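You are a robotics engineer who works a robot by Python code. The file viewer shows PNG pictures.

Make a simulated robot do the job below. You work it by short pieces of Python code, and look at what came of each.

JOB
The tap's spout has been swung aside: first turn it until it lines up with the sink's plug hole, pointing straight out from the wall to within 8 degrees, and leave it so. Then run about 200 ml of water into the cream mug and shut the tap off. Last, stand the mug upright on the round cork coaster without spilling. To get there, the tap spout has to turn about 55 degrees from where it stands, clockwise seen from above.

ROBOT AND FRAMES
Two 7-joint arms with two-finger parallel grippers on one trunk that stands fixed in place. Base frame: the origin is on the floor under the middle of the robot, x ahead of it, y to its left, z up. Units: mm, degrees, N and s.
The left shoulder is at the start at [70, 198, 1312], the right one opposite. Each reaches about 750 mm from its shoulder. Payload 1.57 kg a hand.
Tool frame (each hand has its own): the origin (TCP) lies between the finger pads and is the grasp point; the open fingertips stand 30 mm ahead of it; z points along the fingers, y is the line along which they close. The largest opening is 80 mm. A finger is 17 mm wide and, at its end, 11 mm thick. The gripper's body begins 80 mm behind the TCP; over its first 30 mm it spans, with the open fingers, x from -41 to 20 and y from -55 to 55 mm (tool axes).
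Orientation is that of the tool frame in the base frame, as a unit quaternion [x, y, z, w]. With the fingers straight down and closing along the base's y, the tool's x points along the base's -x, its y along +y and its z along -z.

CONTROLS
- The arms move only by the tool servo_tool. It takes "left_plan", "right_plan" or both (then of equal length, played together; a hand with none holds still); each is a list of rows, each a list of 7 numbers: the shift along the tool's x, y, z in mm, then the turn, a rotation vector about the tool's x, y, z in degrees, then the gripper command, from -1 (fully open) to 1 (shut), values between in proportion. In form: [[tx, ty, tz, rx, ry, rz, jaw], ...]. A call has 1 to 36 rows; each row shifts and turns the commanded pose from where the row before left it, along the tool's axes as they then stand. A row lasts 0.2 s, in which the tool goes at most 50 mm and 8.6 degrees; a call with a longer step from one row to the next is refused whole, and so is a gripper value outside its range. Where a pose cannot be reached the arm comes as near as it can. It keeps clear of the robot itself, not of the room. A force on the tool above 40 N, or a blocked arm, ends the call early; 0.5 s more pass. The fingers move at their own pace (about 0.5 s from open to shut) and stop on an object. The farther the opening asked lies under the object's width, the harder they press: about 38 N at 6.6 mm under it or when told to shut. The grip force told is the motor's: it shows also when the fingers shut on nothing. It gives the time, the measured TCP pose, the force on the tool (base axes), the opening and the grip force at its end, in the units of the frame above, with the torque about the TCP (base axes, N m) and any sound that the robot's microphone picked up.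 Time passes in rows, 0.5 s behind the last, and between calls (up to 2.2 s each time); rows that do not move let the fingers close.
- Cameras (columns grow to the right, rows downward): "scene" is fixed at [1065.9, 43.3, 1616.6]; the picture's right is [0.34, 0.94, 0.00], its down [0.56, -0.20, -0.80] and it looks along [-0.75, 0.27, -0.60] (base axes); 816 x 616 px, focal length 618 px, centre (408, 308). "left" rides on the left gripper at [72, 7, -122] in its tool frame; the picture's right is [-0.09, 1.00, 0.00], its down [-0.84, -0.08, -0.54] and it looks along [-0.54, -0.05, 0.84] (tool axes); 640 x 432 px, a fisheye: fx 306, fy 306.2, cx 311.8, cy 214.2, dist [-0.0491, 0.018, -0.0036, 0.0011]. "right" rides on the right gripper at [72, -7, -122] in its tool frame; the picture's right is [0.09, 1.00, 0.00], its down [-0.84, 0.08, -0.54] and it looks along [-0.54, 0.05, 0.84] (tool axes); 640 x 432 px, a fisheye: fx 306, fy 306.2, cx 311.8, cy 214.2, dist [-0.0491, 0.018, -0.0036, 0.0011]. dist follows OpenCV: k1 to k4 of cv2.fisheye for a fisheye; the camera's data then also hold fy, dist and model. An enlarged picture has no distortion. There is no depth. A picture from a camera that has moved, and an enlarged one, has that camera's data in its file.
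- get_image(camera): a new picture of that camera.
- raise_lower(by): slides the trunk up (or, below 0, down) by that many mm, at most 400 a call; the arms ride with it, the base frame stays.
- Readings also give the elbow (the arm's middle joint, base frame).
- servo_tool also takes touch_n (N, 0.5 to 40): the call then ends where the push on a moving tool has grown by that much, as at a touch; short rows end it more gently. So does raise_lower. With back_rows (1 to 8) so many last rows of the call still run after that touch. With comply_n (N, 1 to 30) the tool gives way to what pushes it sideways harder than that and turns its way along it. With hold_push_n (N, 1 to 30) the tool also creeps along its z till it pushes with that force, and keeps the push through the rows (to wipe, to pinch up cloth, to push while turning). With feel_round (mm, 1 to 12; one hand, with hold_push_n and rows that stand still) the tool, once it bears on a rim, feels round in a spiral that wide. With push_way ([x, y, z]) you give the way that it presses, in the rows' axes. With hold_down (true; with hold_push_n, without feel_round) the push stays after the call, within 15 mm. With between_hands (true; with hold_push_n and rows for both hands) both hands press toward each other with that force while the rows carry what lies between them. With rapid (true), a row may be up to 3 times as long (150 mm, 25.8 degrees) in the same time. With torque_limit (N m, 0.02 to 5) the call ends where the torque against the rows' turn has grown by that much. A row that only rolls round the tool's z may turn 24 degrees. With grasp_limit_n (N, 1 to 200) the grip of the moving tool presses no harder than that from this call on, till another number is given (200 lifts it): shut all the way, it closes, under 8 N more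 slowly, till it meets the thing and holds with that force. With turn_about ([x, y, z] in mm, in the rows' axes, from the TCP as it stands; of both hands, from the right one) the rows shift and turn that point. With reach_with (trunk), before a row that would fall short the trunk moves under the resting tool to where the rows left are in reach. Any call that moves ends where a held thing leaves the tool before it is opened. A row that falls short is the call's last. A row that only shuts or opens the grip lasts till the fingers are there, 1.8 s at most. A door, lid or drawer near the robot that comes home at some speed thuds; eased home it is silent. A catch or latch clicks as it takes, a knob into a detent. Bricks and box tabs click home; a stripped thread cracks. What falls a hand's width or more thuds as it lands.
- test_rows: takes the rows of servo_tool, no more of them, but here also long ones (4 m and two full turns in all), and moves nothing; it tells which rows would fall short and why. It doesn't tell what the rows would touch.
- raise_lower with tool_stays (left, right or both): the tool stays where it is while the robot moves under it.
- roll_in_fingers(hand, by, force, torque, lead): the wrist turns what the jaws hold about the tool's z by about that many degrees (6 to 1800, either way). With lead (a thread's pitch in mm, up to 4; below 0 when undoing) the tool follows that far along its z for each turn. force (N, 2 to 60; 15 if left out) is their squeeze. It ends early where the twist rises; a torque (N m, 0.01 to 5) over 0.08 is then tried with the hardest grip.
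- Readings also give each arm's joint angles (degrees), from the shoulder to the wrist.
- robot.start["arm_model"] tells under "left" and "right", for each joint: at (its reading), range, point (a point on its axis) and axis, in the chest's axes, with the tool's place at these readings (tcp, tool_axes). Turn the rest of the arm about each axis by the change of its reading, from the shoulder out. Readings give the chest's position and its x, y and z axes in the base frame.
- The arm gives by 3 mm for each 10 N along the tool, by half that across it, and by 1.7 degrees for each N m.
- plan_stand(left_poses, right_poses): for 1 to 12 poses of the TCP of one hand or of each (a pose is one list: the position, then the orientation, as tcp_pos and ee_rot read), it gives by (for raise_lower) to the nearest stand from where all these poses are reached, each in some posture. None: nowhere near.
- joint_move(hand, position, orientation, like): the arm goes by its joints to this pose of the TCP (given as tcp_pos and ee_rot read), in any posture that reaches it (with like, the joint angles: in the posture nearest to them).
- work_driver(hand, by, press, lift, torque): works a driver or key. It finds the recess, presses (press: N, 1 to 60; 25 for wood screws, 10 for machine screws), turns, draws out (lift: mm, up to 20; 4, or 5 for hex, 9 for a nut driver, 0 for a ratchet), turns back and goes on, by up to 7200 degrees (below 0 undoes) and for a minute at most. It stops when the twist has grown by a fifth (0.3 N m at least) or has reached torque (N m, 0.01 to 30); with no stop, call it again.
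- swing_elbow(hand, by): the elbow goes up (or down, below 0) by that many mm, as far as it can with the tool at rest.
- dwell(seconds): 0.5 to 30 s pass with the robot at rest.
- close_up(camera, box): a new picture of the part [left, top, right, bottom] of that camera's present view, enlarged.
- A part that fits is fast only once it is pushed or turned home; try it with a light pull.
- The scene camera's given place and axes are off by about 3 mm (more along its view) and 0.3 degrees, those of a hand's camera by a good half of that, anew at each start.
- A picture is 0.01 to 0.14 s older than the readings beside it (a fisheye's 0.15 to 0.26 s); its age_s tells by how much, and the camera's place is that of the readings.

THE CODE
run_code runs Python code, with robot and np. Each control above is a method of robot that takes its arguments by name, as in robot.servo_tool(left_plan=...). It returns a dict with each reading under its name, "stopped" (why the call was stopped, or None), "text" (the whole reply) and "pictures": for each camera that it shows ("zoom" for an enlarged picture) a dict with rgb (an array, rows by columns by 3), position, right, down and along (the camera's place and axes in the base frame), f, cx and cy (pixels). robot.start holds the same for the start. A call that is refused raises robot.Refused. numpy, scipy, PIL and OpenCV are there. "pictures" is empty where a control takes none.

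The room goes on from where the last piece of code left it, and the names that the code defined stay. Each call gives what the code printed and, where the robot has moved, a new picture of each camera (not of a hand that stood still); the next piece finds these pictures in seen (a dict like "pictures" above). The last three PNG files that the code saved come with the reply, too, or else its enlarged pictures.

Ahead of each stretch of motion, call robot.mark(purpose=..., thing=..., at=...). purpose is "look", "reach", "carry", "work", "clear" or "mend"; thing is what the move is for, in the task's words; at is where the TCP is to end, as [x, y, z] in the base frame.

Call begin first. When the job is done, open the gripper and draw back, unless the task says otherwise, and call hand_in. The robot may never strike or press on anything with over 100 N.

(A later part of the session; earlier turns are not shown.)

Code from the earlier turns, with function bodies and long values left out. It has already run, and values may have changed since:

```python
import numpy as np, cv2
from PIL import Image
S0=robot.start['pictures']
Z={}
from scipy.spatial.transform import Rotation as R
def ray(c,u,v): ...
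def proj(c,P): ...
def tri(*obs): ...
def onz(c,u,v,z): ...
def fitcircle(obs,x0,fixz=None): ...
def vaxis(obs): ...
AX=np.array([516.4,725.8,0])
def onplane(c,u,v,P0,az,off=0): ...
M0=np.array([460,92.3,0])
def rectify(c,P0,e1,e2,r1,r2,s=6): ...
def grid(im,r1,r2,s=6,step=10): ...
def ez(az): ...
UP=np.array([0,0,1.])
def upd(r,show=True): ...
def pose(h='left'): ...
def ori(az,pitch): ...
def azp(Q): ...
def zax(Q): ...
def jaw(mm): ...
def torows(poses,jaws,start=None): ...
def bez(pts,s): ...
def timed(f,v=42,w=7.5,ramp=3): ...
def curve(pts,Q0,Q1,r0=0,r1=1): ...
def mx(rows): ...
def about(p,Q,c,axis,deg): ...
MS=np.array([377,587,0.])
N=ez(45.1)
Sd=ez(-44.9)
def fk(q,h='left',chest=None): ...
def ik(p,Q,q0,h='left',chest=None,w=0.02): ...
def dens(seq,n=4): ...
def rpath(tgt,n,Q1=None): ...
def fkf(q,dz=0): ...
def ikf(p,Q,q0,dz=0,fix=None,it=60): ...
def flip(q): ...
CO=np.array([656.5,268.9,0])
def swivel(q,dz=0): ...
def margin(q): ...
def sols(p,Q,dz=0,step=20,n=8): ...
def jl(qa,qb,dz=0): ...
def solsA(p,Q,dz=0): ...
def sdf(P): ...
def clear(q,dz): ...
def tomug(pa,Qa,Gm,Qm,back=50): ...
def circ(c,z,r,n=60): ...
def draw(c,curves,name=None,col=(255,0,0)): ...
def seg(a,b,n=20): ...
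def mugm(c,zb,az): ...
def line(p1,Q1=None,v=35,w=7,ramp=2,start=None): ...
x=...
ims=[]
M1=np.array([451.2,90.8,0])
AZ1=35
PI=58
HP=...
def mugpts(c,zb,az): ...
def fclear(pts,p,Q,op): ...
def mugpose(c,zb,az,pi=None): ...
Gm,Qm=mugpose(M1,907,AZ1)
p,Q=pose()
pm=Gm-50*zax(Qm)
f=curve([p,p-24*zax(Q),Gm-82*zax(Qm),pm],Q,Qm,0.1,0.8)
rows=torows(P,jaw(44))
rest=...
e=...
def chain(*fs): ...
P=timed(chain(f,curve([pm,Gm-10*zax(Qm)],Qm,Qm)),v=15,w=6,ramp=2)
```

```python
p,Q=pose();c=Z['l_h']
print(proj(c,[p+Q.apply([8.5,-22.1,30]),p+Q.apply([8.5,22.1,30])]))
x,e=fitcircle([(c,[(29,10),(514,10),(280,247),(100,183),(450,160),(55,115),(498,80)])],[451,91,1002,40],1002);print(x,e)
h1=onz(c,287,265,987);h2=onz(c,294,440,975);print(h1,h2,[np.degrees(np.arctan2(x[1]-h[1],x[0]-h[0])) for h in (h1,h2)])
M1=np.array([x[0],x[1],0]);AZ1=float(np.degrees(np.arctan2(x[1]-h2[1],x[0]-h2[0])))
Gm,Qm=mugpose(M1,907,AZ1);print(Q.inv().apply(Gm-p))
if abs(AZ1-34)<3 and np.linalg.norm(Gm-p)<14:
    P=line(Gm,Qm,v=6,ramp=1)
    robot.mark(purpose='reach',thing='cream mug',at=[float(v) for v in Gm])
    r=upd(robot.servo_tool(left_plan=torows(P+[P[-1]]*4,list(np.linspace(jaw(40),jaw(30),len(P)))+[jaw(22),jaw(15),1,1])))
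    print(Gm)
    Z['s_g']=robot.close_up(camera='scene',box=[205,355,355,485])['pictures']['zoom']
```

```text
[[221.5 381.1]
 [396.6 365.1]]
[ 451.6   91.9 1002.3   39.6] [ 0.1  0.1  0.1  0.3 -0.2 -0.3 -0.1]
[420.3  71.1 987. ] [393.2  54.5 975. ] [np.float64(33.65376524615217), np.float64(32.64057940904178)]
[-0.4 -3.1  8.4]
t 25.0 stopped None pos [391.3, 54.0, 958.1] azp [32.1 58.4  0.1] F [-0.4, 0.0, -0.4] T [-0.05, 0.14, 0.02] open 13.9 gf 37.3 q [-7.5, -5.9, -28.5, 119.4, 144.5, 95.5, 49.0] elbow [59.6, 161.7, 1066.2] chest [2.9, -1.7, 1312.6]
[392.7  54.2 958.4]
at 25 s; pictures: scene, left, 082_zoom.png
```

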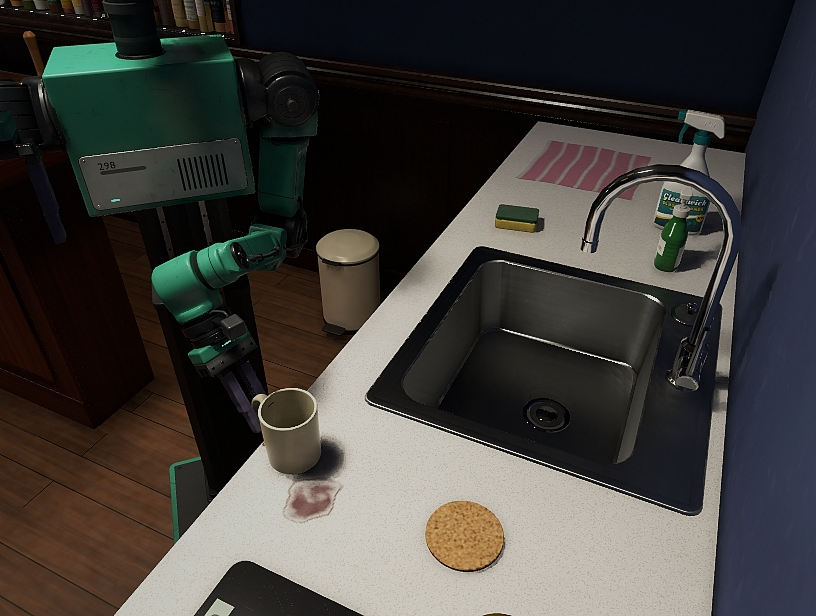

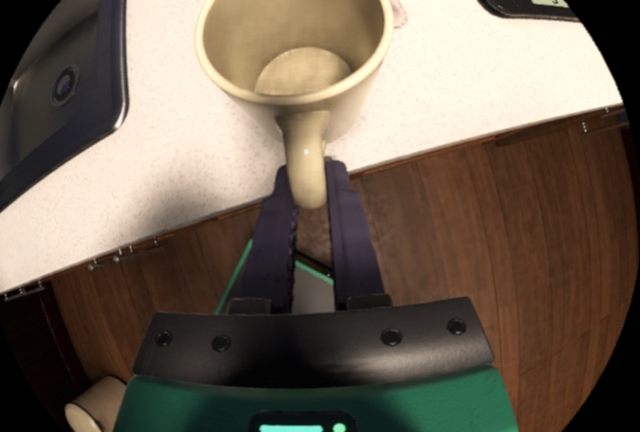

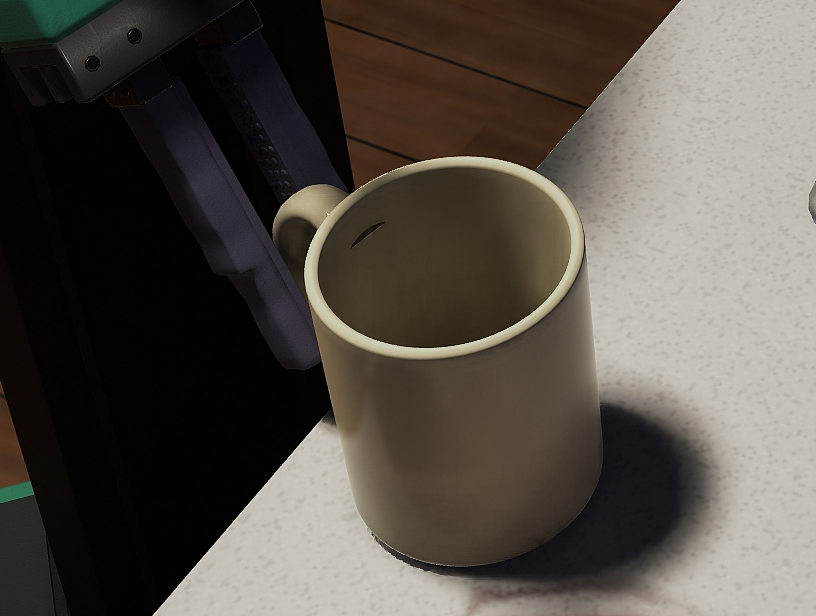

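```python
fl=[(190,200),(215,143),(260,112),(305,104),(355,117),(400,163)]
for z in [908,911,914,917,920]:
    print(z,np.round([np.hypot(*(onz(Z['l_h'],u,v,z)-M1)[:2]) for u,v in fl],1),np.round([np.hypot(*(onz(Z['r_mug'],u,v,z)-M0)[:2]) for u,v in [(185,378),(225,400),(270,405),(320,394),(360,360),(380,322)]],1))
REF=robot.close_up(camera='left',box=[170,0,430,260])['pictures']['zoom'];GP0=pose()
p,Q=pose()
robot.mark(purpose='carry',thing='cream mug',at=[float(v) for v in mugpose(MS,734,90)[0]])
P=line(p+np.array([8,14,30]),v=14,ramp=2)
r=upd(robot.servo_tool(left_plan=torows(P+[P[-1]]*2,1)))
c=robot.close_up(camera='left',box=[170,0,430,260])['pictures']['zoom']
Image.fromarray(np.hstack([REF['rgb'],c['rgb']])).save('a.png');print(r['text'])
```

```text
908 [35.9 37.9 38.2 38.1 37.5 35.8] [36.5 37.7 38.4 39.5 38.3 37. ]
911 [34.9 36.4 36.4 36.3 35.9 34.8] [35.5 36.4 36.9 38.  37.  36.1]
914 [33.9 34.9 34.7 34.6 34.4 33.8] [34.5 35.1 35.4 36.5 35.8 35.2]
917 [33.  33.4 33.  32.9 32.9 32.9] [33.5 33.7 33.9 35.1 34.6 34.4]
920 [32.1 31.9 31.3 31.1 31.4 32. ] [32.6 32.4 32.4 33.6 33.4 33.6]
t 26.7 stopped None pos [399.2, 68.2, 989.2] azp [33.  58.2 -0.3] F [-0.1, -0.2, -2.6] T [-0.13, 0.2, 0.0] open 13.9 gf 38.4 q [-7.1, -9.0, -25.4, 124.2, 142.7, 98.4, 41.8] elbow [62.4, 147.1, 1064.0] chest [2.2, -1.2, 1311.3]
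time_s: 26.7
left_tcp_pos: [399.2, 68.2, 989.2]
left_ee_rot: [0.924, 0.268, 0.262, -0.079]
left_ft_force: [-0.1, -0.2, -2.6]
left_mean force: [-0.06, 0.22, -2.46]
left_torque: [-0.13, 0.2, 0.0]
left_opening: 13.9
left_grasp_force: 38.4
left_joint angles: [-7.1, -9.0, -25.4, 124.2, 142.7, 98.4, 41.8]
left_elbow: [62.4, 147.1, 1064.0]
right_tcp_pos: [333.2, -171.4, 1275.3]
right_ee_rot: [0.0, 1.0, 0.0, -0.001]
right_ft_force: [-0.3, 0.2, 0.4]
right_mean force: [0.04, -0.24, -0.49]
right_torque: [0.02, 0.0, 0.03]
right_opening: 80.0
right_grasp_force: 0.1
right_joint angles: [111.9, 62.4, -70.8, 131.5, 125.1, -110.4, 77.4]
right_elbow: [197.7, -408.7, 1370.3]
left joints allow a turn about the tool's z of: [230.0, 0.0]
trunk travel left (down, up): [-885.0, 55.0]
chest position: [2.2, -1.2, 1311.3]
chest axes: [[1.0, 0.0, -0.002], [0.0, 1.0, 0.0007], [0.002, -0.0007, 1.0]]
at 27 s; pictures: scene, left, a.png
```

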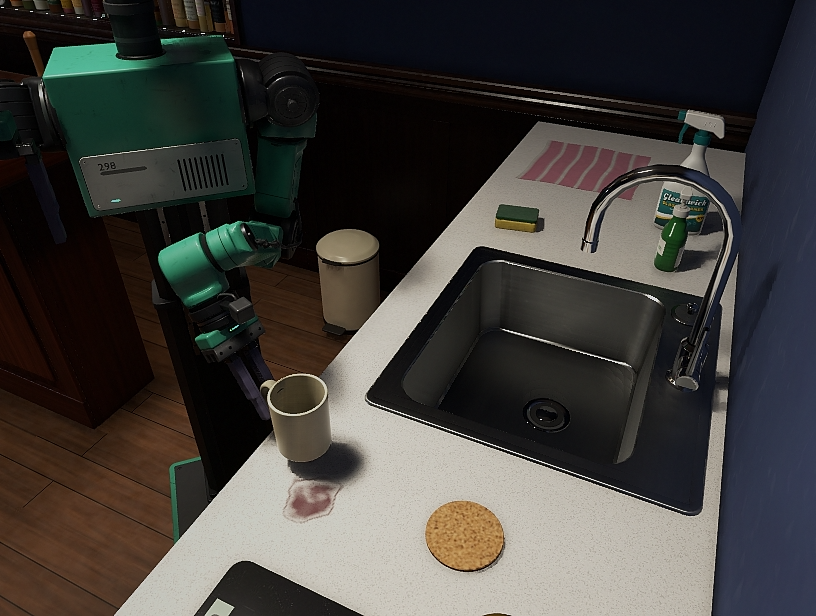

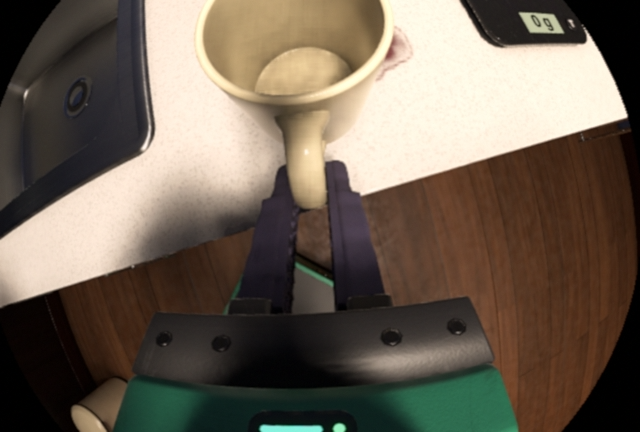

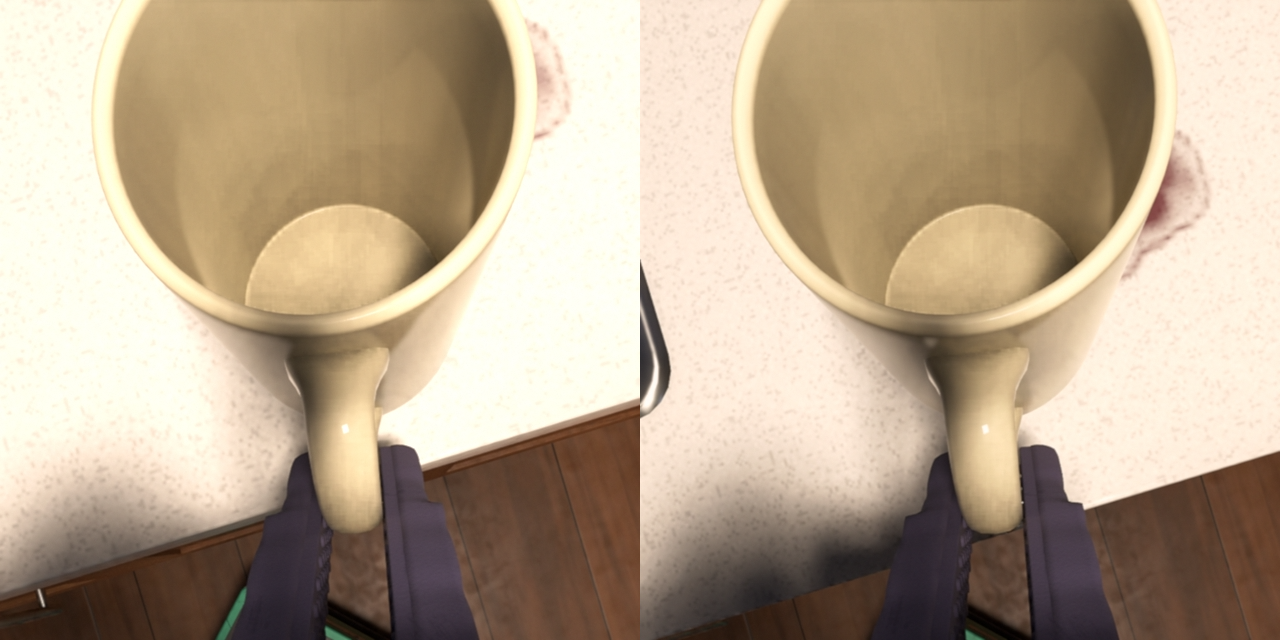

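```python
PI=58.4
def held(c,zb,az):
    return np.array([c[0],c[1],zb+51.1])-71.2*ez(az),ori(az,PI)
p,Q=pose();a0=azp(Q)[0];c0=p+71.2*ez(a0)-UP*51.1
MS=np.array([377.,586.,0]);AZK=88
pts=[c0,[450,330,945],[395,540,965],[MS[0],MS[1],880],[MS[0],MS[1],762]]
def fc(s):
    b=bez(pts,s);u=min(1,s/0.7);return held(b,b[2],a0+(AZK-a0)*(1-(1-u)**1.6))
ok=True
for s in np.linspace(0,1,16):
    a,b=fc(s);q,e=ikf(a,b,[0,-3,10,110,150,70,20],0,fix=1);m=bez(pts,s);cl=clear(q,0);mc=sdf(mugpts(m,m[2],azp(b)[0])).min()-4
    cam=a+b.apply([72,7,-122]);dn=np.linalg.norm(seg([383,592,1113],[383,592,1200])-cam,axis=1).min()
    print(m,q.round(),round(e),{k:cl[k] for k in ('fore','wrist','hand')},'mug',round(mc),'cam-nozzle',round(dn));ok&=mc>20 and dn>60 and cl['fore']>85
P=timed(fc,v=36,ramp=4);rows=torows(P,1);t=robot.test_rows(left_plan=torows(P+[held(MS,730,AZK)],1))['text'];print(t,mx(rows),ok)
if ok and 'every row' in t:
    robot.mark(purpose='carry',thing='cream mug',at=[float(v) for v in held(MS,734,AZK)[0]])
    r=upd(robot.servo_tool(left_plan=rows));print(P[-1][0])
    Z['s_k']=robot.close_up(camera='scene',box=[480,325,630,440])['pictures']['zoom']
    p,Q=pose();m=p+71.2*ez(azp(Q)[0])-UP*51.1
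    draw(Z['s_k'],mugm(m,m[2],azp(Q)[0])+[circ([371,581],734,45)],'a.png')
```

```text
[458.9 106.9 938.1] [ -2.  -3. -28. 123. 149. 103.  48.] 0 {'fore': 151, 'wrist': 257, 'hand': 78} mug 27 cam-nozzle 531
[455.4 165.9 940.2] [ -4.  -3. -20. 126. 148. 103.  47.] 0 {'fore': 150, 'wrist': 259, 'hand': 80} mug 29 cam-nozzle 480
[450.  223.2 942.1] [ -5.  -3. -12. 128. 148. 103.  46.] 0 {'fore': 150, 'wrist': 261, 'hand': 82} mug 31 cam-nozzle 430
[443.2 277.8 943.3] [ -5.  -3.  -3. 129. 149. 103.  46.] 0 {'fore': 150, 'wrist': 262, 'hand': 83} mug 32 cam-nozzle 380
[435.5 329.2 943.1] [ -4.  -3.   5. 128. 151. 103.  45.] 0 {'fore': 150, 'wrist': 262, 'hand': 83} mug 32 cam-nozzle 332
[427.4 376.6 940.9] [ -2.  -3.  13. 125. 152. 101.  44.] 0 {'fore': 150, 'wrist': 260, 'hand': 84} mug 32 cam-nozzle 288
[419.1 419.5 936.3] [  0.  -3.  20. 122. 152. 100.  43.] 0 {'fore': 151, 'wrist': 255, 'hand': 92} mug 53 cam-nozzle 246
[411.  457.6 929.1] [  3.  -3.  26. 118. 151.  97.  42.] 0 {'fore': 152, 'wrist': 248, 'hand': 104} mug 80 cam-nozzle 209
[403.4 490.7 918.9] [  6.  -3.  32. 113. 151.  94.  42.] 0 {'fore': 154, 'wrist': 240, 'hand': 119} mug 107 cam-nozzle 176
[396.5 518.5 905.6] [  9.  -3.  37. 108. 150.  90.  41.] 0 {'fore': 157, 'wrist': 230, 'hand': 133} mug 125 cam-nozzle 149
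[390.6 541.2 889. ] [ 11.  -3.  42. 103. 149.  86.  41.] 0 {'fore': 159, 'wrist': 219, 'hand': 143} mug 133 cam-nozzle 129
[385.6 558.8 869.3] [ 12.  -3.  46.  99. 149.  80.  39.] 0 {'fore': 160, 'wrist': 204, 'hand': 148} mug 124 cam-nozzle 119
[381.8 571.6 846.5] [ 13.  -3.  49.  94. 148.  75.  39.] 0 {'fore': 161, 'wrist': 186, 'hand': 145} mug 117 cam-nozzle 120
[379.1 580.1 820.8] [ 15.  -3.  53.  88. 148.  69.  38.] 0 {'fore': 160, 'wrist': 165, 'hand': 138} mug 113 cam-nozzle 131
[377.5 584.6 792.5] [ 17.  -3.  56.  81. 146.  63.  38.] 0 {'fore': 139, 'wrist': 143, 'hand': 128} mug 111 cam-nozzle 151
[377. 586. 762.] [ 20.  -3.  61.  74. 142.  55.  39.] 0 {'fore': 117, 'wrist': 122, 'hand': 116} mug 110 cam-nozzle 177
every row is in reach (20, np.float64(34.6), np.float64(5.2)) True
t 31.7 stopped None pos [374.5, 513.3, 810.6] azp [87.5 59.   0.3] F [0.9, -0.2, -3.5] T [-0.23, 0.0, 0.02] open 13.9 gf 37.9 q [12.5, 3.5, 49.6, 72.4, 150.8, 59.8, 46.8] elbow [139.3, 236.7, 1075.4] chest [2.7, 1.3, 1312.3]
[374.5 514.8 813.1]
at 32 s; pictures: scene, left, a.png
```

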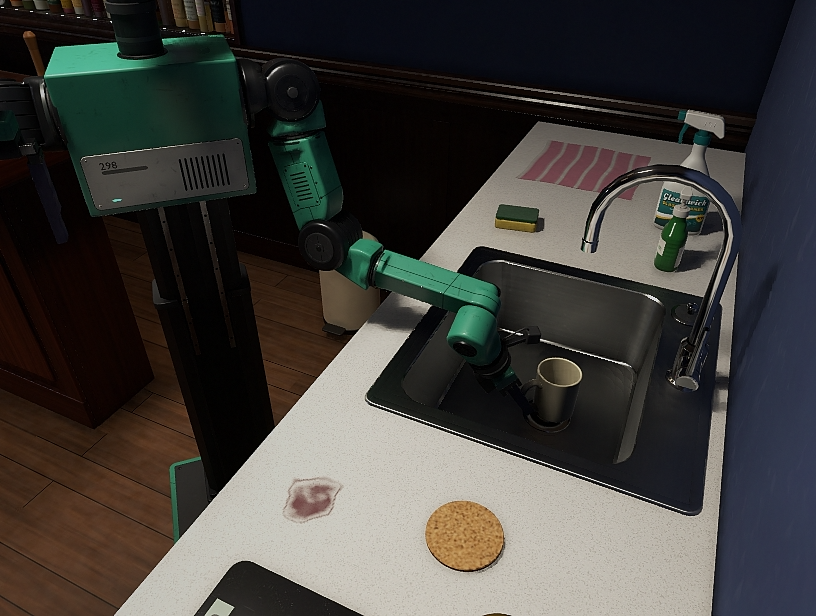

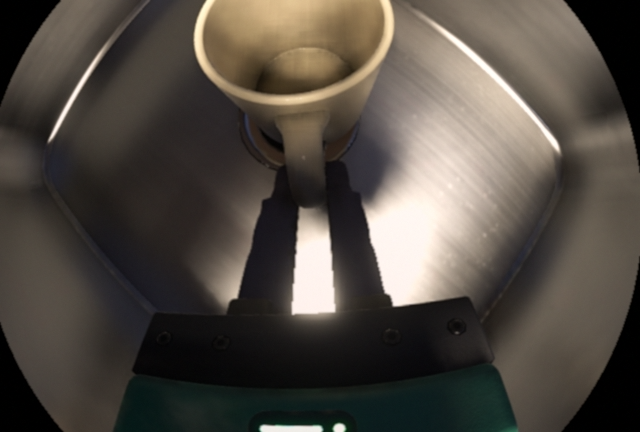

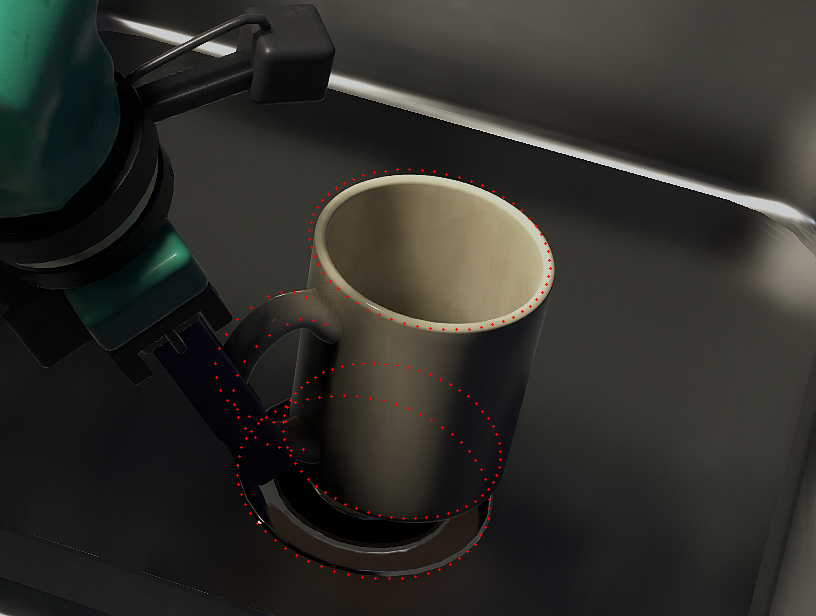

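```python
p,Q=pose()
P=[held([377.5,586.5],z,AZK) for z in [755,750,746,743,741,739.5,738,736.5,735,733.5,732,730.5,729,727.5,726]]
r=upd(robot.servo_tool(left_plan=torows(P,1),touch_n=2.5))
Z['s_k']=robot.close_up(camera='scene',box=[480,335,630,450])['pictures']['zoom']
c=robot.close_up(camera='left',box=[170,0,430,260])['pictures']['zoom']
Image.fromarray(np.hstack([REF['rgb'],c['rgb']])).save('a.png');Image.fromarray(Z['s_k']['rgb']).save('b.png')
```

```text
t 34.4 stopped stopped in row 11 (left hand): the force on the tool changed by as much as was asked; the commanded pose now lies on the row's line, as far along as the tool got pos [376.6, 516.5, 788.8] azp [88.1 58.  -0.1] F [-0.3, -0.3, -2.0] T [-0.15, 0.0, 0.0] open 13.9 gf 38.1 q [14.7, 5.3, 50.0, 64.2, 147.5, 54.7, 50.1] elbow [151.0, 242.0, 1077.5] chest [3.0, 1.2, 1312.3]
at 34 s; pictures: scene, left, a.png, b.png
```

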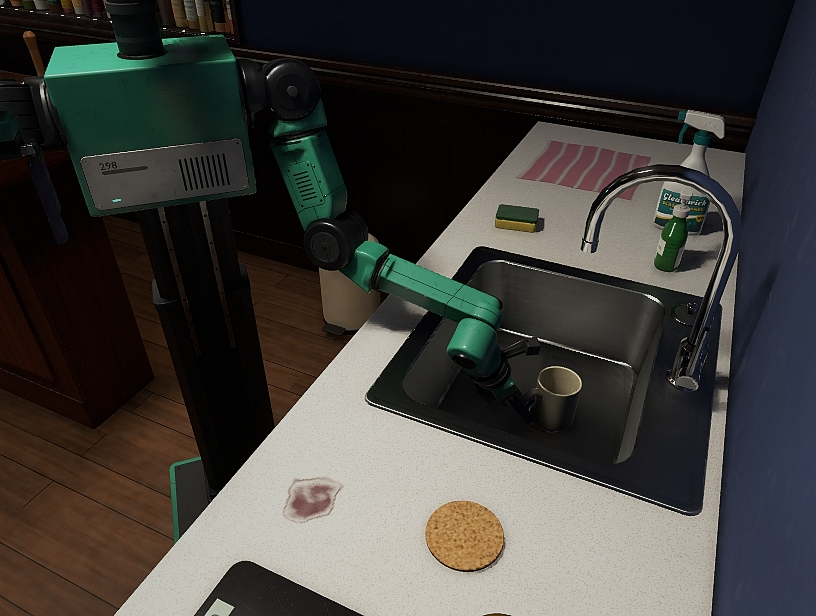

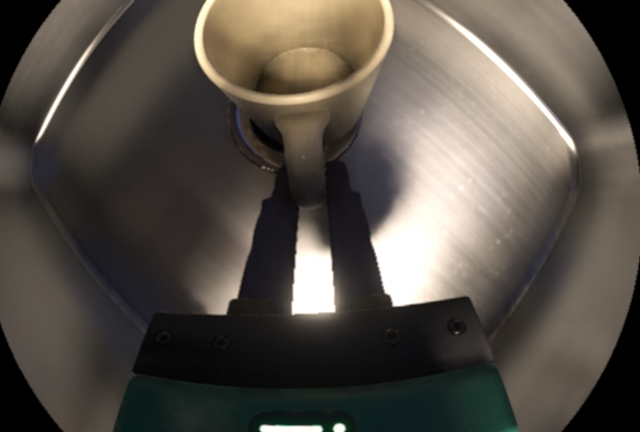

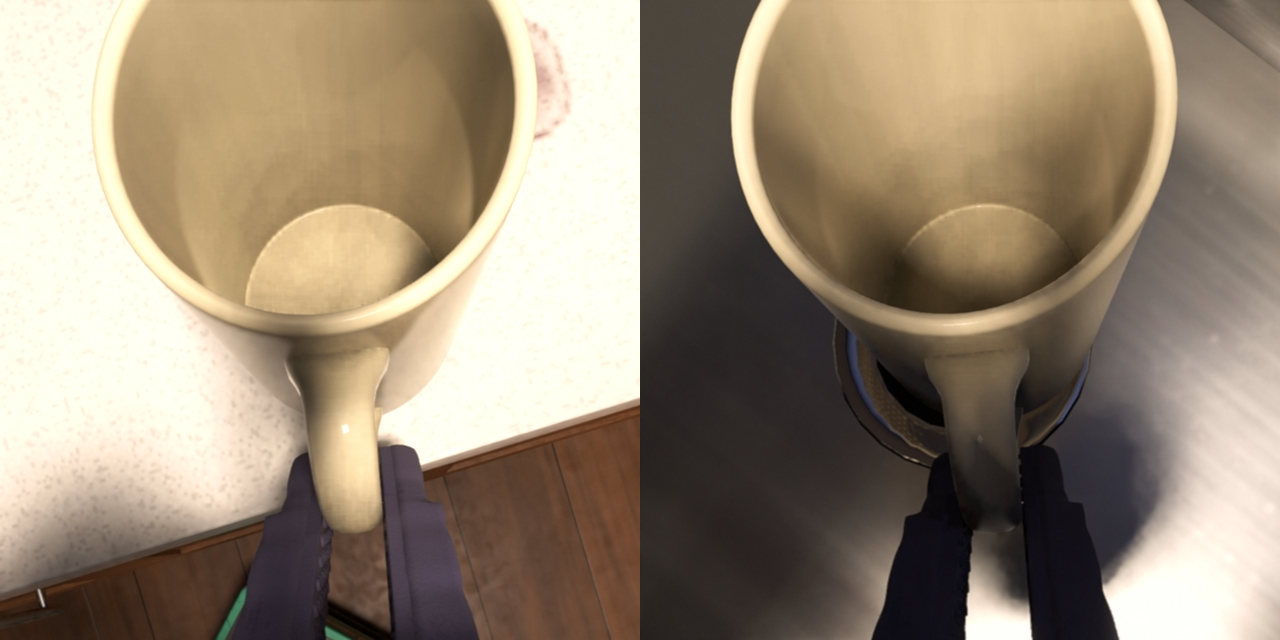

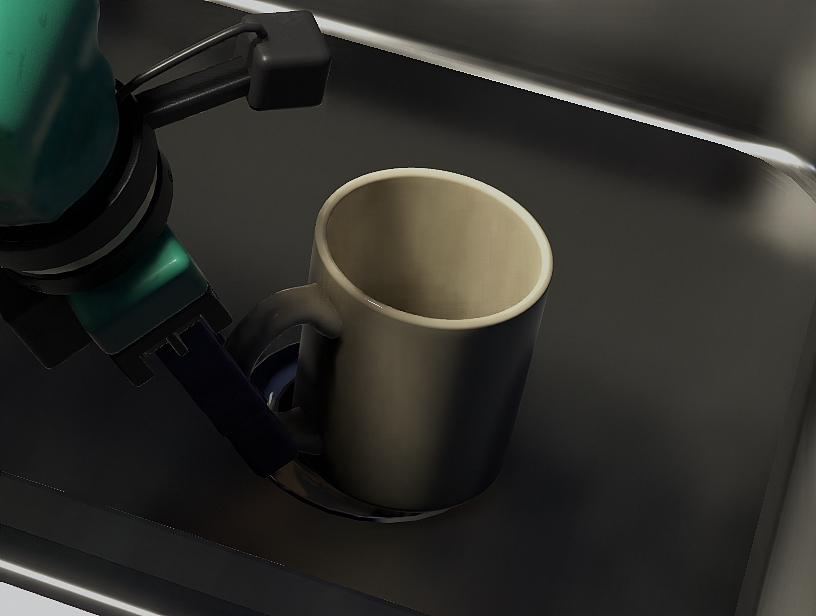

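```python
p,Q=pose();GK=(p.copy(),Q);MK=p+71.2*ez(azp(Q)[0])-UP*51.1;print('mug',MK)
LT,e=tri((Z['s_lever'],448,180),(Z['r_tap'],385,490),(Z['l_lev3'],477,92));print(LT,e,(LT-AX)@N,(LT-AX)@Sd)
LF,e=tri((Z['s_cap'],422,228),(Z['r_tap'],183,333),(Z['l_tap'],186,437),(Z['l_lev3'],329,432));print(LF,e,(LF-AX)@N,(LF-AX)@Sd)
for nm,uv in [('top',(477,92)),('foot',(329,432)),('ring',(236,468)),('end',(352,500))]: print(nm,onplane(Z['l_lev3'],*uv,AX,-44.9))
ld=(LT-LF)/np.linalg.norm(LT-LF);Gl0=LT-16*ld
Ql=ori(63,18);Gl=Gl0-12*zax(Ql)
for az,pi in [(58,18),(63,18),(68,18)]:
  for dz in [0,-60]:
    Qx=ori(az,pi);q,e=ikf(Gl0-12*zax(Qx),Qx,[50,15,50,60,130,40,20],dz,fix=1);Pj=fkf(q,dz)[2];print(az,pi,dz,q.round(),round(e),round(swivel(q,dz)),proj(S0['scene'],Pj[5]))
pl=Gl-55*zax(Ql)
pts=[p,p-130*zax(Q),[450,480,1040],pl-70*zax(Ql),pl]
def fl_(s):
    u=np.clip((s-.12)/.8,0,1);u=u*u*(3-2*u);return bez(pts,s),ori(88.1+(63-88.1)*u,58+(18-58)*u)
mp=mugpts(MK,737,88.1);sp=np.vstack([seg([383,592,1113],[383,592,1190]),[AX-N*(94+94*np.cos(a))+UP*(1165+94*np.sin(a)) for a in np.linspace(0,np.pi,30)],seg(AX+UP*910,AX+UP*1165)])
for s in np.linspace(0,1,16):
    a,b=fl_(s);q,e=ikf(a,b,[20,5,40,90,140,60,30],0,fix=1);cl=clear(q,0);cam=a+b.apply([72,7,-122])
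    print(a,q.round(),round(e),{k:cl[k] for k in ('fore','wrist','hand')},'mug',round(fclear(mp,a,b,46)),'lever',round(fclear(seg(LF,LT),a,b,46)),'cam-spout',round(np.linalg.norm(sp-cam,axis=1).min()))
P=[(p-UP*.7,Q)]*3+timed(fl_,v=38,ramp=4);rows=torows(P,jaw(46));print(robot.test_rows(left_plan=rows)['text'],mx(rows))
print(robot.test_rows(left_plan=torows(P+[(Gl,Ql)],0))['text'])
```

```text
mug [379.  587.7 737.7]
[ 561.7  681.4 1064.8] [1.0, 1.4, 0.8] 0.4929283666861157 63.4608133157824
[557.2 683.1 976.4] [1.5, 1.2, 1.7, 1.7] -1.435558638535754 58.98228031188685
top [  62.9 1064.4]
foot [ 57.8 976.7]
ring [ 42.5 958.3]
end [ 66.3 958.7]
58 18 0 [ 50.  15.  77.  47. 159.   8. -25.] 0 -35 [[561.9 280.6]]
58 18 -60 [ 47.  15.  62.  61. 154.  25.  -8.] 0 -25 [[561.9 280.6]]
63 18 0 [ 51.  15.  70.  50. 124.  14.  14.] 0 -36 [[562.3 287.8]]
63 18 -60 [ 48.  15.  58.  61. 138.  27.   9.] 0 -25 [[562.3 287.8]]
68 18 0 [58. 15. 71. 45. 92. 17. 41.] 0 -53 [[563.9 295.3]]
68 18 -60 [ 51.  15.  56.  58. 122.  30.  25.] 0 -27 [[563.9 295.3]]
[376.6 516.5 788.8] [ 16.   5.  51.  63. 146.  54.  50.] 0 {'fore': 105, 'wrist': 108, 'hand': 108} mug 13 lever 268 cam-spout 199
[378.  500.8 818.9] [ 10.   5.  43.  75. 152.  64.  52.] 0 {'fore': 124, 'wrist': 119, 'hand': 111} mug 14 lever 265 cam-spout 180
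[382.8 490.1 849.8] [  8.   5.  39.  83. 154.  71.  52.] 0 {'fore': 146, 'wrist': 141, 'hand': 120} mug 19 lever 255 cam-spout 161
[390.4 484.1 880.7] [  7.   5.  37.  89. 154.  77.  52.] 0 {'fore': 158, 'wrist': 163, 'hand': 126} mug 44 lever 243 cam-spout 147
[400.2 482.4 911.1] [  8.   5.  35.  94. 153.  80.  50.] 0 {'fore': 158, 'wrist': 182, 'hand': 129} mug 70 lever 228 cam-spout 139
[411.7 484.7 940.1] [  8.   5.  33.  98. 150.  81.  48.] 0 {'fore': 159, 'wrist': 200, 'hand': 135} mug 94 lever 210 cam-spout 137
[424.4 490.4 967.3] [ 10.   5.  32. 100. 148.  81.  45.] 0 {'fore': 160, 'wrist': 214, 'hand': 142} mug 118 lever 193 cam-spout 141
[437.7 499.2 992.3] [ 11.   5.  32. 102. 146.  78.  42.] 0 {'fore': 162, 'wrist': 226, 'hand': 151} mug 141 lever 178 cam-spout 146
[ 451.4  510.7 1014.4] [ 12.   5.  32. 102. 144.  73.  39.] 0 {'fore': 163, 'wrist': 234, 'hand': 163} mug 163 lever 162 cam-spout 149
[ 465.   524.3 1033.4] [ 13.   5.  33. 102. 143.  68.  36.] 0 {'fore': 165, 'wrist': 238, 'hand': 176} mug 184 lever 145 cam-spout 148
[ 478.2  539.7 1049. ] [ 15.   5.  35. 100. 143.  61.  33.] 0 {'fore': 167, 'wrist': 241, 'hand': 178} mug 202 lever 127 cam-spout 146
[ 490.9  556.3 1060.9] [ 17.   5.  38.  97. 143.  54.  30.] 0 {'fore': 171, 'wrist': 241, 'hand': 175} mug 218 lever 108 cam-spout 141
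[ 502.7  573.6 1069. ] [ 20.   5.  41.  93. 143.  47.  27.] 0 {'fore': 176, 'wrist': 241, 'hand': 173} mug 232 lever 89 cam-spout 134
[ 513.5  591.2 1073.2] [ 24.   5.  45.  88. 143.  40.  22.] 0 {'fore': 184, 'wrist': 241, 'hand': 170} mug 242 lever 70 cam-spout 129
[ 523.3  608.5 1073.3] [ 30.   5.  50.  82. 142.  35.  18.] 0 {'fore': 195, 'wrist': 242, 'hand': 165} mug 246 lever 52 cam-spout 125
[ 532.   624.9 1069.5] [ 36.   5.  57.  76. 141.  29.  12.] 0 {'fore': 210, 'wrist': 240, 'hand': 159} mug 248 lever 36 cam-spout 124
every row is in reach (18, np.float64(37.8), np.float64(7.5))
every row is in reach
at 34 s; pictures: scene
```

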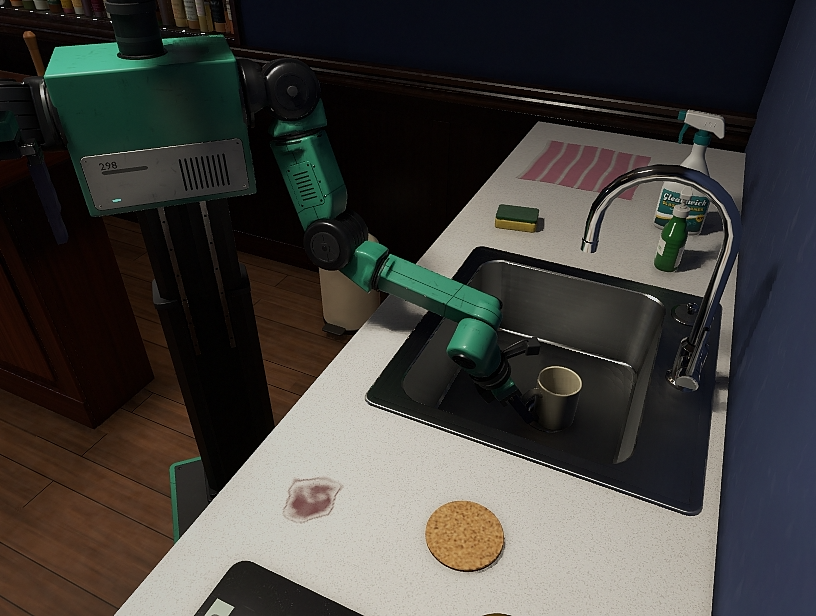

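```python
p,Q=pose();AL,PL=68,22
Ql=ori(AL,PL);Gl=Gl0-13*zax(Ql);pl=Gl-50*zax(Ql)
pts=[p,p-130*zax(Q),[460,480,1040],pl-60*zax(Ql),pl]
def fl_(s):
    u=np.clip((s-.12)/.85,0,1);u=u*u*(3-2*u);return bez(pts,s),ori(88.1+(AL-88.1)*u,58+(PL-58)*u)
ok=True
for a,b in [fl_(s) for s in np.linspace(0,1,13)]+[(Gl,Ql)]:
    q,e=ikf(a,b,[30,12,40,80,130,50,30],0,fix=1);cl=clear(q,0);cam=a+b.apply([72,7,-122])
    d=[round(fclear(mp,a,b,46)),round(fclear(seg(LF,LT),a,b,46)),round(np.linalg.norm(sp-cam,axis=1).min()),round(np.linalg.norm(sp-cl['fe'],axis=1).min())]
    print(a,q.round(),round(e),d);ok&=d[0]>10 and d[1]>10 and d[2]>80 and d[3]>90
P=[(p-UP*.7,Q)]*3+timed(fl_,v=36,ramp=4);rows=torows(P,jaw(46))
t=robot.test_rows(left_plan=torows(P+[(Gl,Ql)],0))['text'];print(t,ok)
if ok and 'every row' in t:
    robot.mark(purpose='reach',thing='tap lever',at=[float(v) for v in Gl])
    r=upd(robot.servo_tool(left_plan=rows));print(pl)
    Z['s_k0']=robot.close_up(camera='scene',box=[500,345,620,435])['pictures']['zoom']
    Z['l_lev4']=robot.close_up(camera='left',box=[200,70,400,270])['pictures']['zoom']
    draw(Z['s_k0'],mugm(MK,737,88.1),'a.png');draw(Z['l_lev4'],[seg(LF,LT)],'b.png',(0,255,0))
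```

```text
[376.6 516.5 788.8] [ 11.  12.  39.  61. 155.  58.  58.] 0 [13, 268, 199, 192]
[379.2 497.7 826.6] [  6.  12.  33.  75. 160.  69.  59.] 0 [12, 263, 175, 186]
[387.7 486.7 865.3] [  5.  12.  31.  85. 161.  77.  59.] 0 [30, 248, 153, 183]
[400.5 483.  903.8] [  6.  12.  29.  91. 159.  83.  57.] 0 [63, 230, 139, 187]
[416.4 485.7 940.5] [  8.  12.  28.  95. 156.  85.  53.] 0 [94, 207, 134, 195]
[434.2 494.2 974.5] [ 11.  12.  28.  97. 152.  85.  50.] 0 [125, 184, 138, 200]
[ 452.8  507.4 1004.8] [ 14.  12.  27.  97. 149.  83.  46.] 0 [153, 164, 144, 201]
[ 471.4  524.5 1030.6] [ 17.  12.  28.  96. 146.  78.  42.] 0 [180, 141, 146, 197]
[ 489.1  544.3 1051.1] [ 20.  12.  30.  93. 143.  71.  39.] 0 [204, 118, 146, 188]
[ 505.2  565.8 1065.8] [ 23.  12.  32.  89. 141.  63.  37.] 0 [224, 93, 144, 174]
[ 519.1  587.7 1074.4] [ 27.  12.  36.  84. 140.  55.  34.] 0 [240, 70, 140, 157]
[ 530.5  608.7 1076.7] [ 31.  12.  40.  78. 137.  48.  32.] 0 [250, 49, 137, 139]
[ 539.   627.5 1072.4] [ 37.  12.  45.  71. 133.  41.  29.] 0 [252, 31, 136, 124]
[ 556.4  670.5 1053.7] [69. 12. 96. 49. 86.  9. 20.] 9 [251, 18, 138, 97]
every row is in reach True
t 39.0 stopped None pos [538.8, 627.6, 1072.1] azp [67.9 22.2  0.1] F [1.2, 0.9, -0.5] T [0.01, 0.02, -0.06] open 46.0 gf 0.1 q [31.5, 19.7, 34.4, 70.7, 140.6, 47.8, 37.4] elbow [208.0, 296.8, 1127.7] chest [2.8, 1.0, 1312.0]
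[ 539.   627.5 1072.4]
at 39 s; pictures: scene, left, a.png, b.png
```

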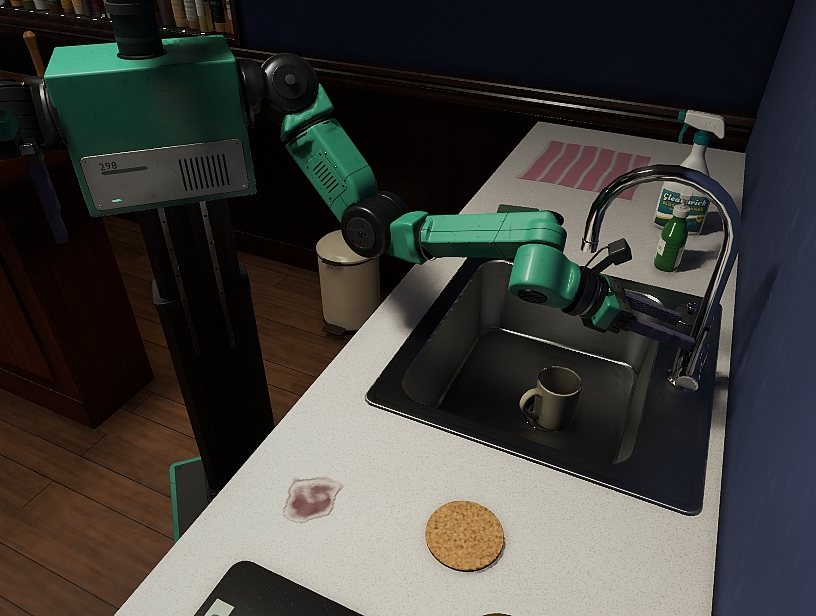

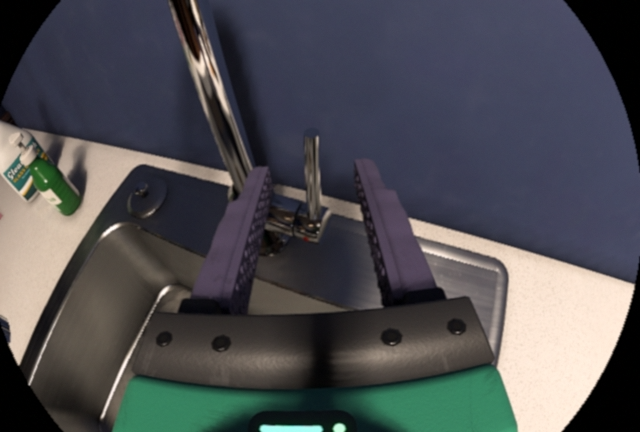

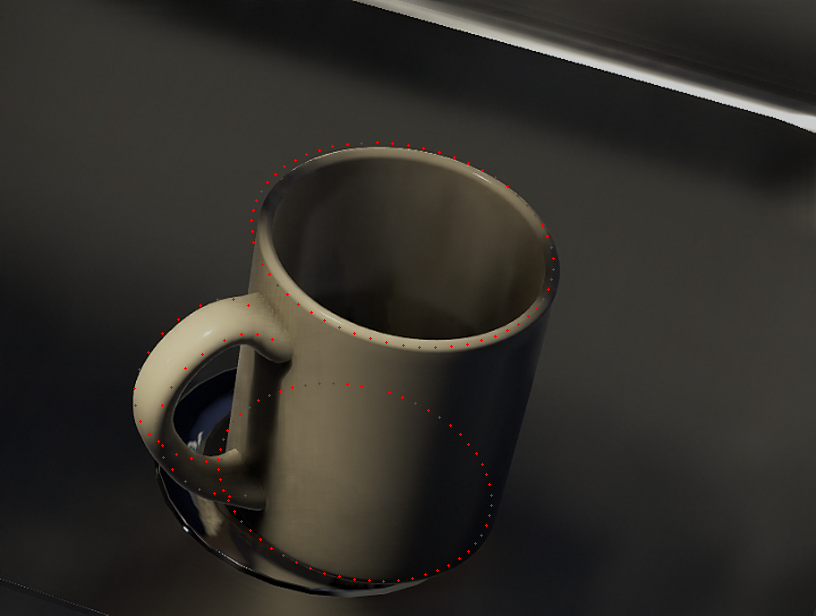

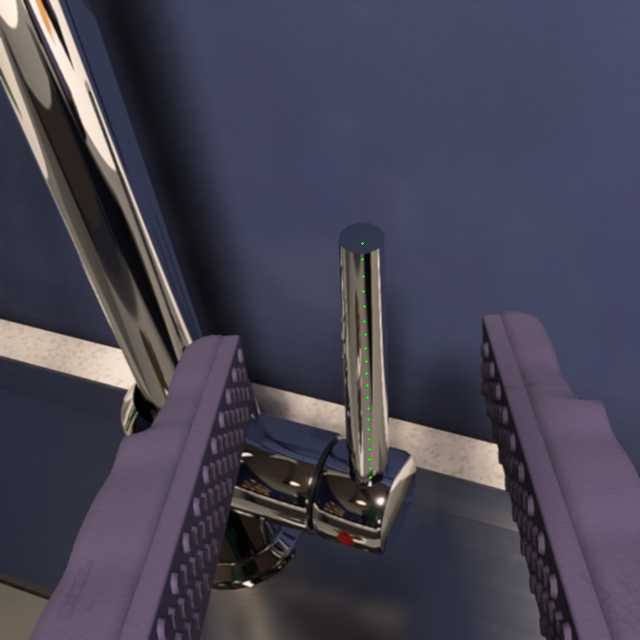

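```python
def levori(d,z):
    y=np.cross(z,d);y/=np.linalg.norm(y);return R.from_matrix(np.stack([np.cross(y,z),y,z],1))
Ql2=levori(ld,zax(Ql));print(azp(Ql2))
P=line(Gl,Ql2,v=18)
robot.mark(purpose='reach',thing='tap lever',at=[float(v) for v in Gl])
r=upd(robot.servo_tool(left_plan=torows(P+[P[-1]]*3,list(np.linspace(jaw(44),jaw(28),len(P)))+[1,1,1]),grasp_limit_n=12));print(Gl,r.get('left_mean force'))
BOX=[505,335,615,418]
Z['s_k0']=robot.close_up(camera='scene',box=BOX)['pictures']['zoom']
cr=robot.get_image(camera='right')['pictures']['right'];u,v=proj(cr,MK+UP*110)[0];print(u,v)
Z['r_k0']=robot.close_up(camera='right',box=[int(u-25),int(v-25),int(u+25),int(v+25)])['pictures']['zoom']
Z['l_lev5']=robot.close_up(camera='left',box=[220,120,400,300])['pictures']['zoom']
```

```text
[68.  22.  -3.2]
t 42.5 stopped None pos [555.9, 671.9, 1052.8] azp [68.2 21.8 -3.4] F [0.1, 2.3, 1.7] T [0.0, -0.04, -0.01] open 11.3 gf 12.2 q [44.7, 27.7, 33.2, 44.0, 130.7, 36.5, 43.4] elbow [238.6, 327.9, 1179.1] chest [2.9, 1.3, 1312.0]
[ 556.4  670.5 1053.7] [0.7, 1.46, 1.72]
584.3597178912171 163.76009600423856
at 43 s; pictures: scene, left, 105_zoom.png, 107_zoom.png, 108_zoom.png
```

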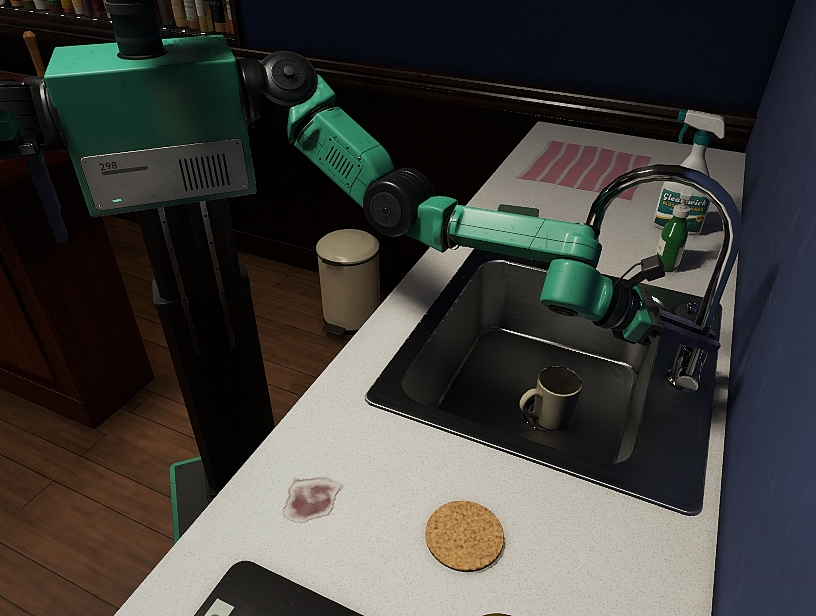

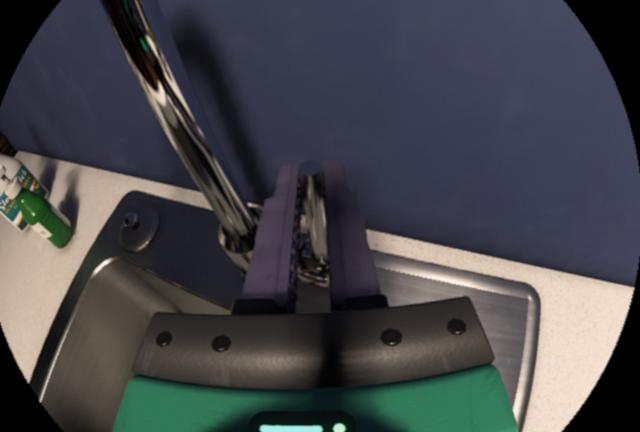

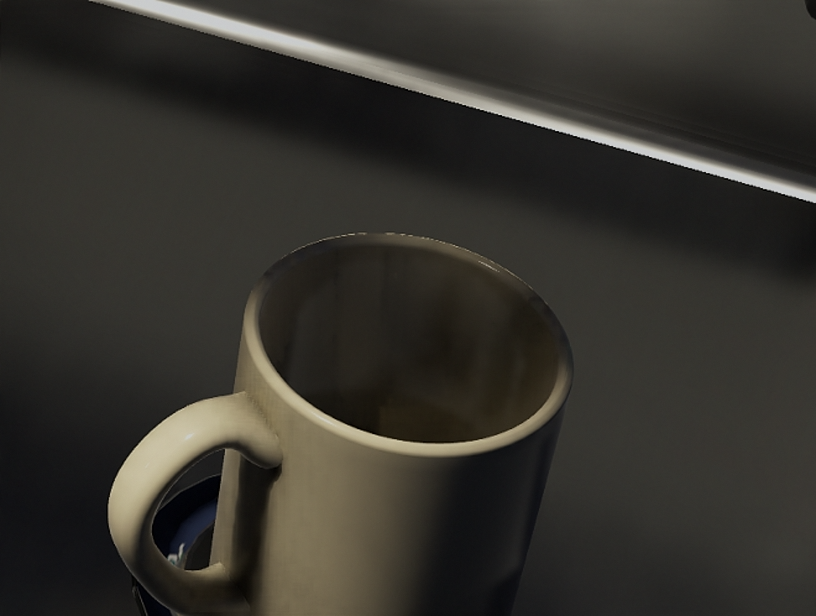

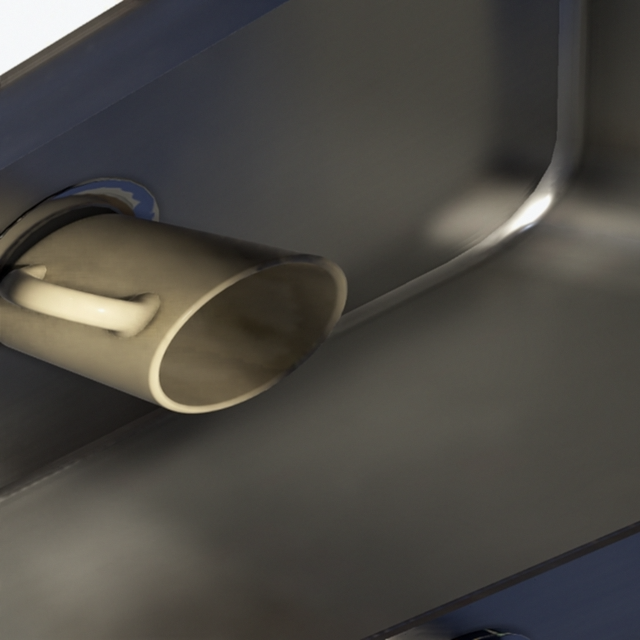

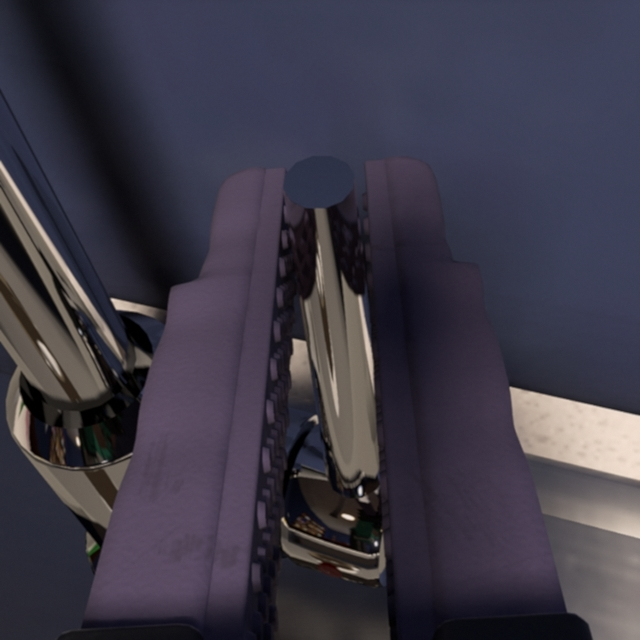

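```python
PV=AX+Sd*58+UP*959
pL,QL=pose();zL=zax(QL);gL=pL+12*zL
def lev(th,out=0):
    r=R.from_rotvec(Sd*np.radians(th))*R.from_rotvec(N*np.radians(out))
    return PV+r.apply(gL-PV)-12*zL,levori(r.apply(ld),zL)
print((lev(7)[0]-pL)@N,(lev(0,7)[0]-pL)@Sd)
LOG=[]
def enh(im,g=3.0): return np.clip(im.astype(float)*g,0,255).astype(np.uint8)
def snap():
    r=robot.close_up(camera='scene',box=BOX);c=r['pictures']['zoom'];LOG.append((r.get('time_s'),c));return r
assert (lev(7)[0]-pL)@N<0
robot.mark(purpose='work',thing='tap lever',at=[float(v) for v in lev(7)[0]])
r=upd(robot.servo_tool(left_plan=torows([lev(a) for a in [1.2,2.8,4.4,6,7]],1),touch_n=8));print(lev(7)[0])
r=snap();print(r['text'],r.keys())
Image.fromarray(enh(LOG[-1][1]['rgb'])).save('a.png')
```

```text
-10.888263413145786 10.861382517497457
t 44.0 stopped None pos [550.9, 664.5, 1053.0] azp [68.4 21.8 -0.7] F [5.2, 2.2, 2.6] T [0.18, 0.09, -0.05] open 11.3 gf 11.5 q [39.8, 25.2, 34.9, 52.1, 134.1, 38.6, 43.0] elbow [229.1, 319.7, 1159.3] chest [4.1, 2.0, 1311.9]
[ 548.2  664.2 1052.1]
7.42 times; it has an f, cx and cy of its own dict_keys(['stopped', 'text', '7.42 times; it has an f, cx and cy of its own', 'pictures'])
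at 45 s; pictures: scene, left, a.png
```

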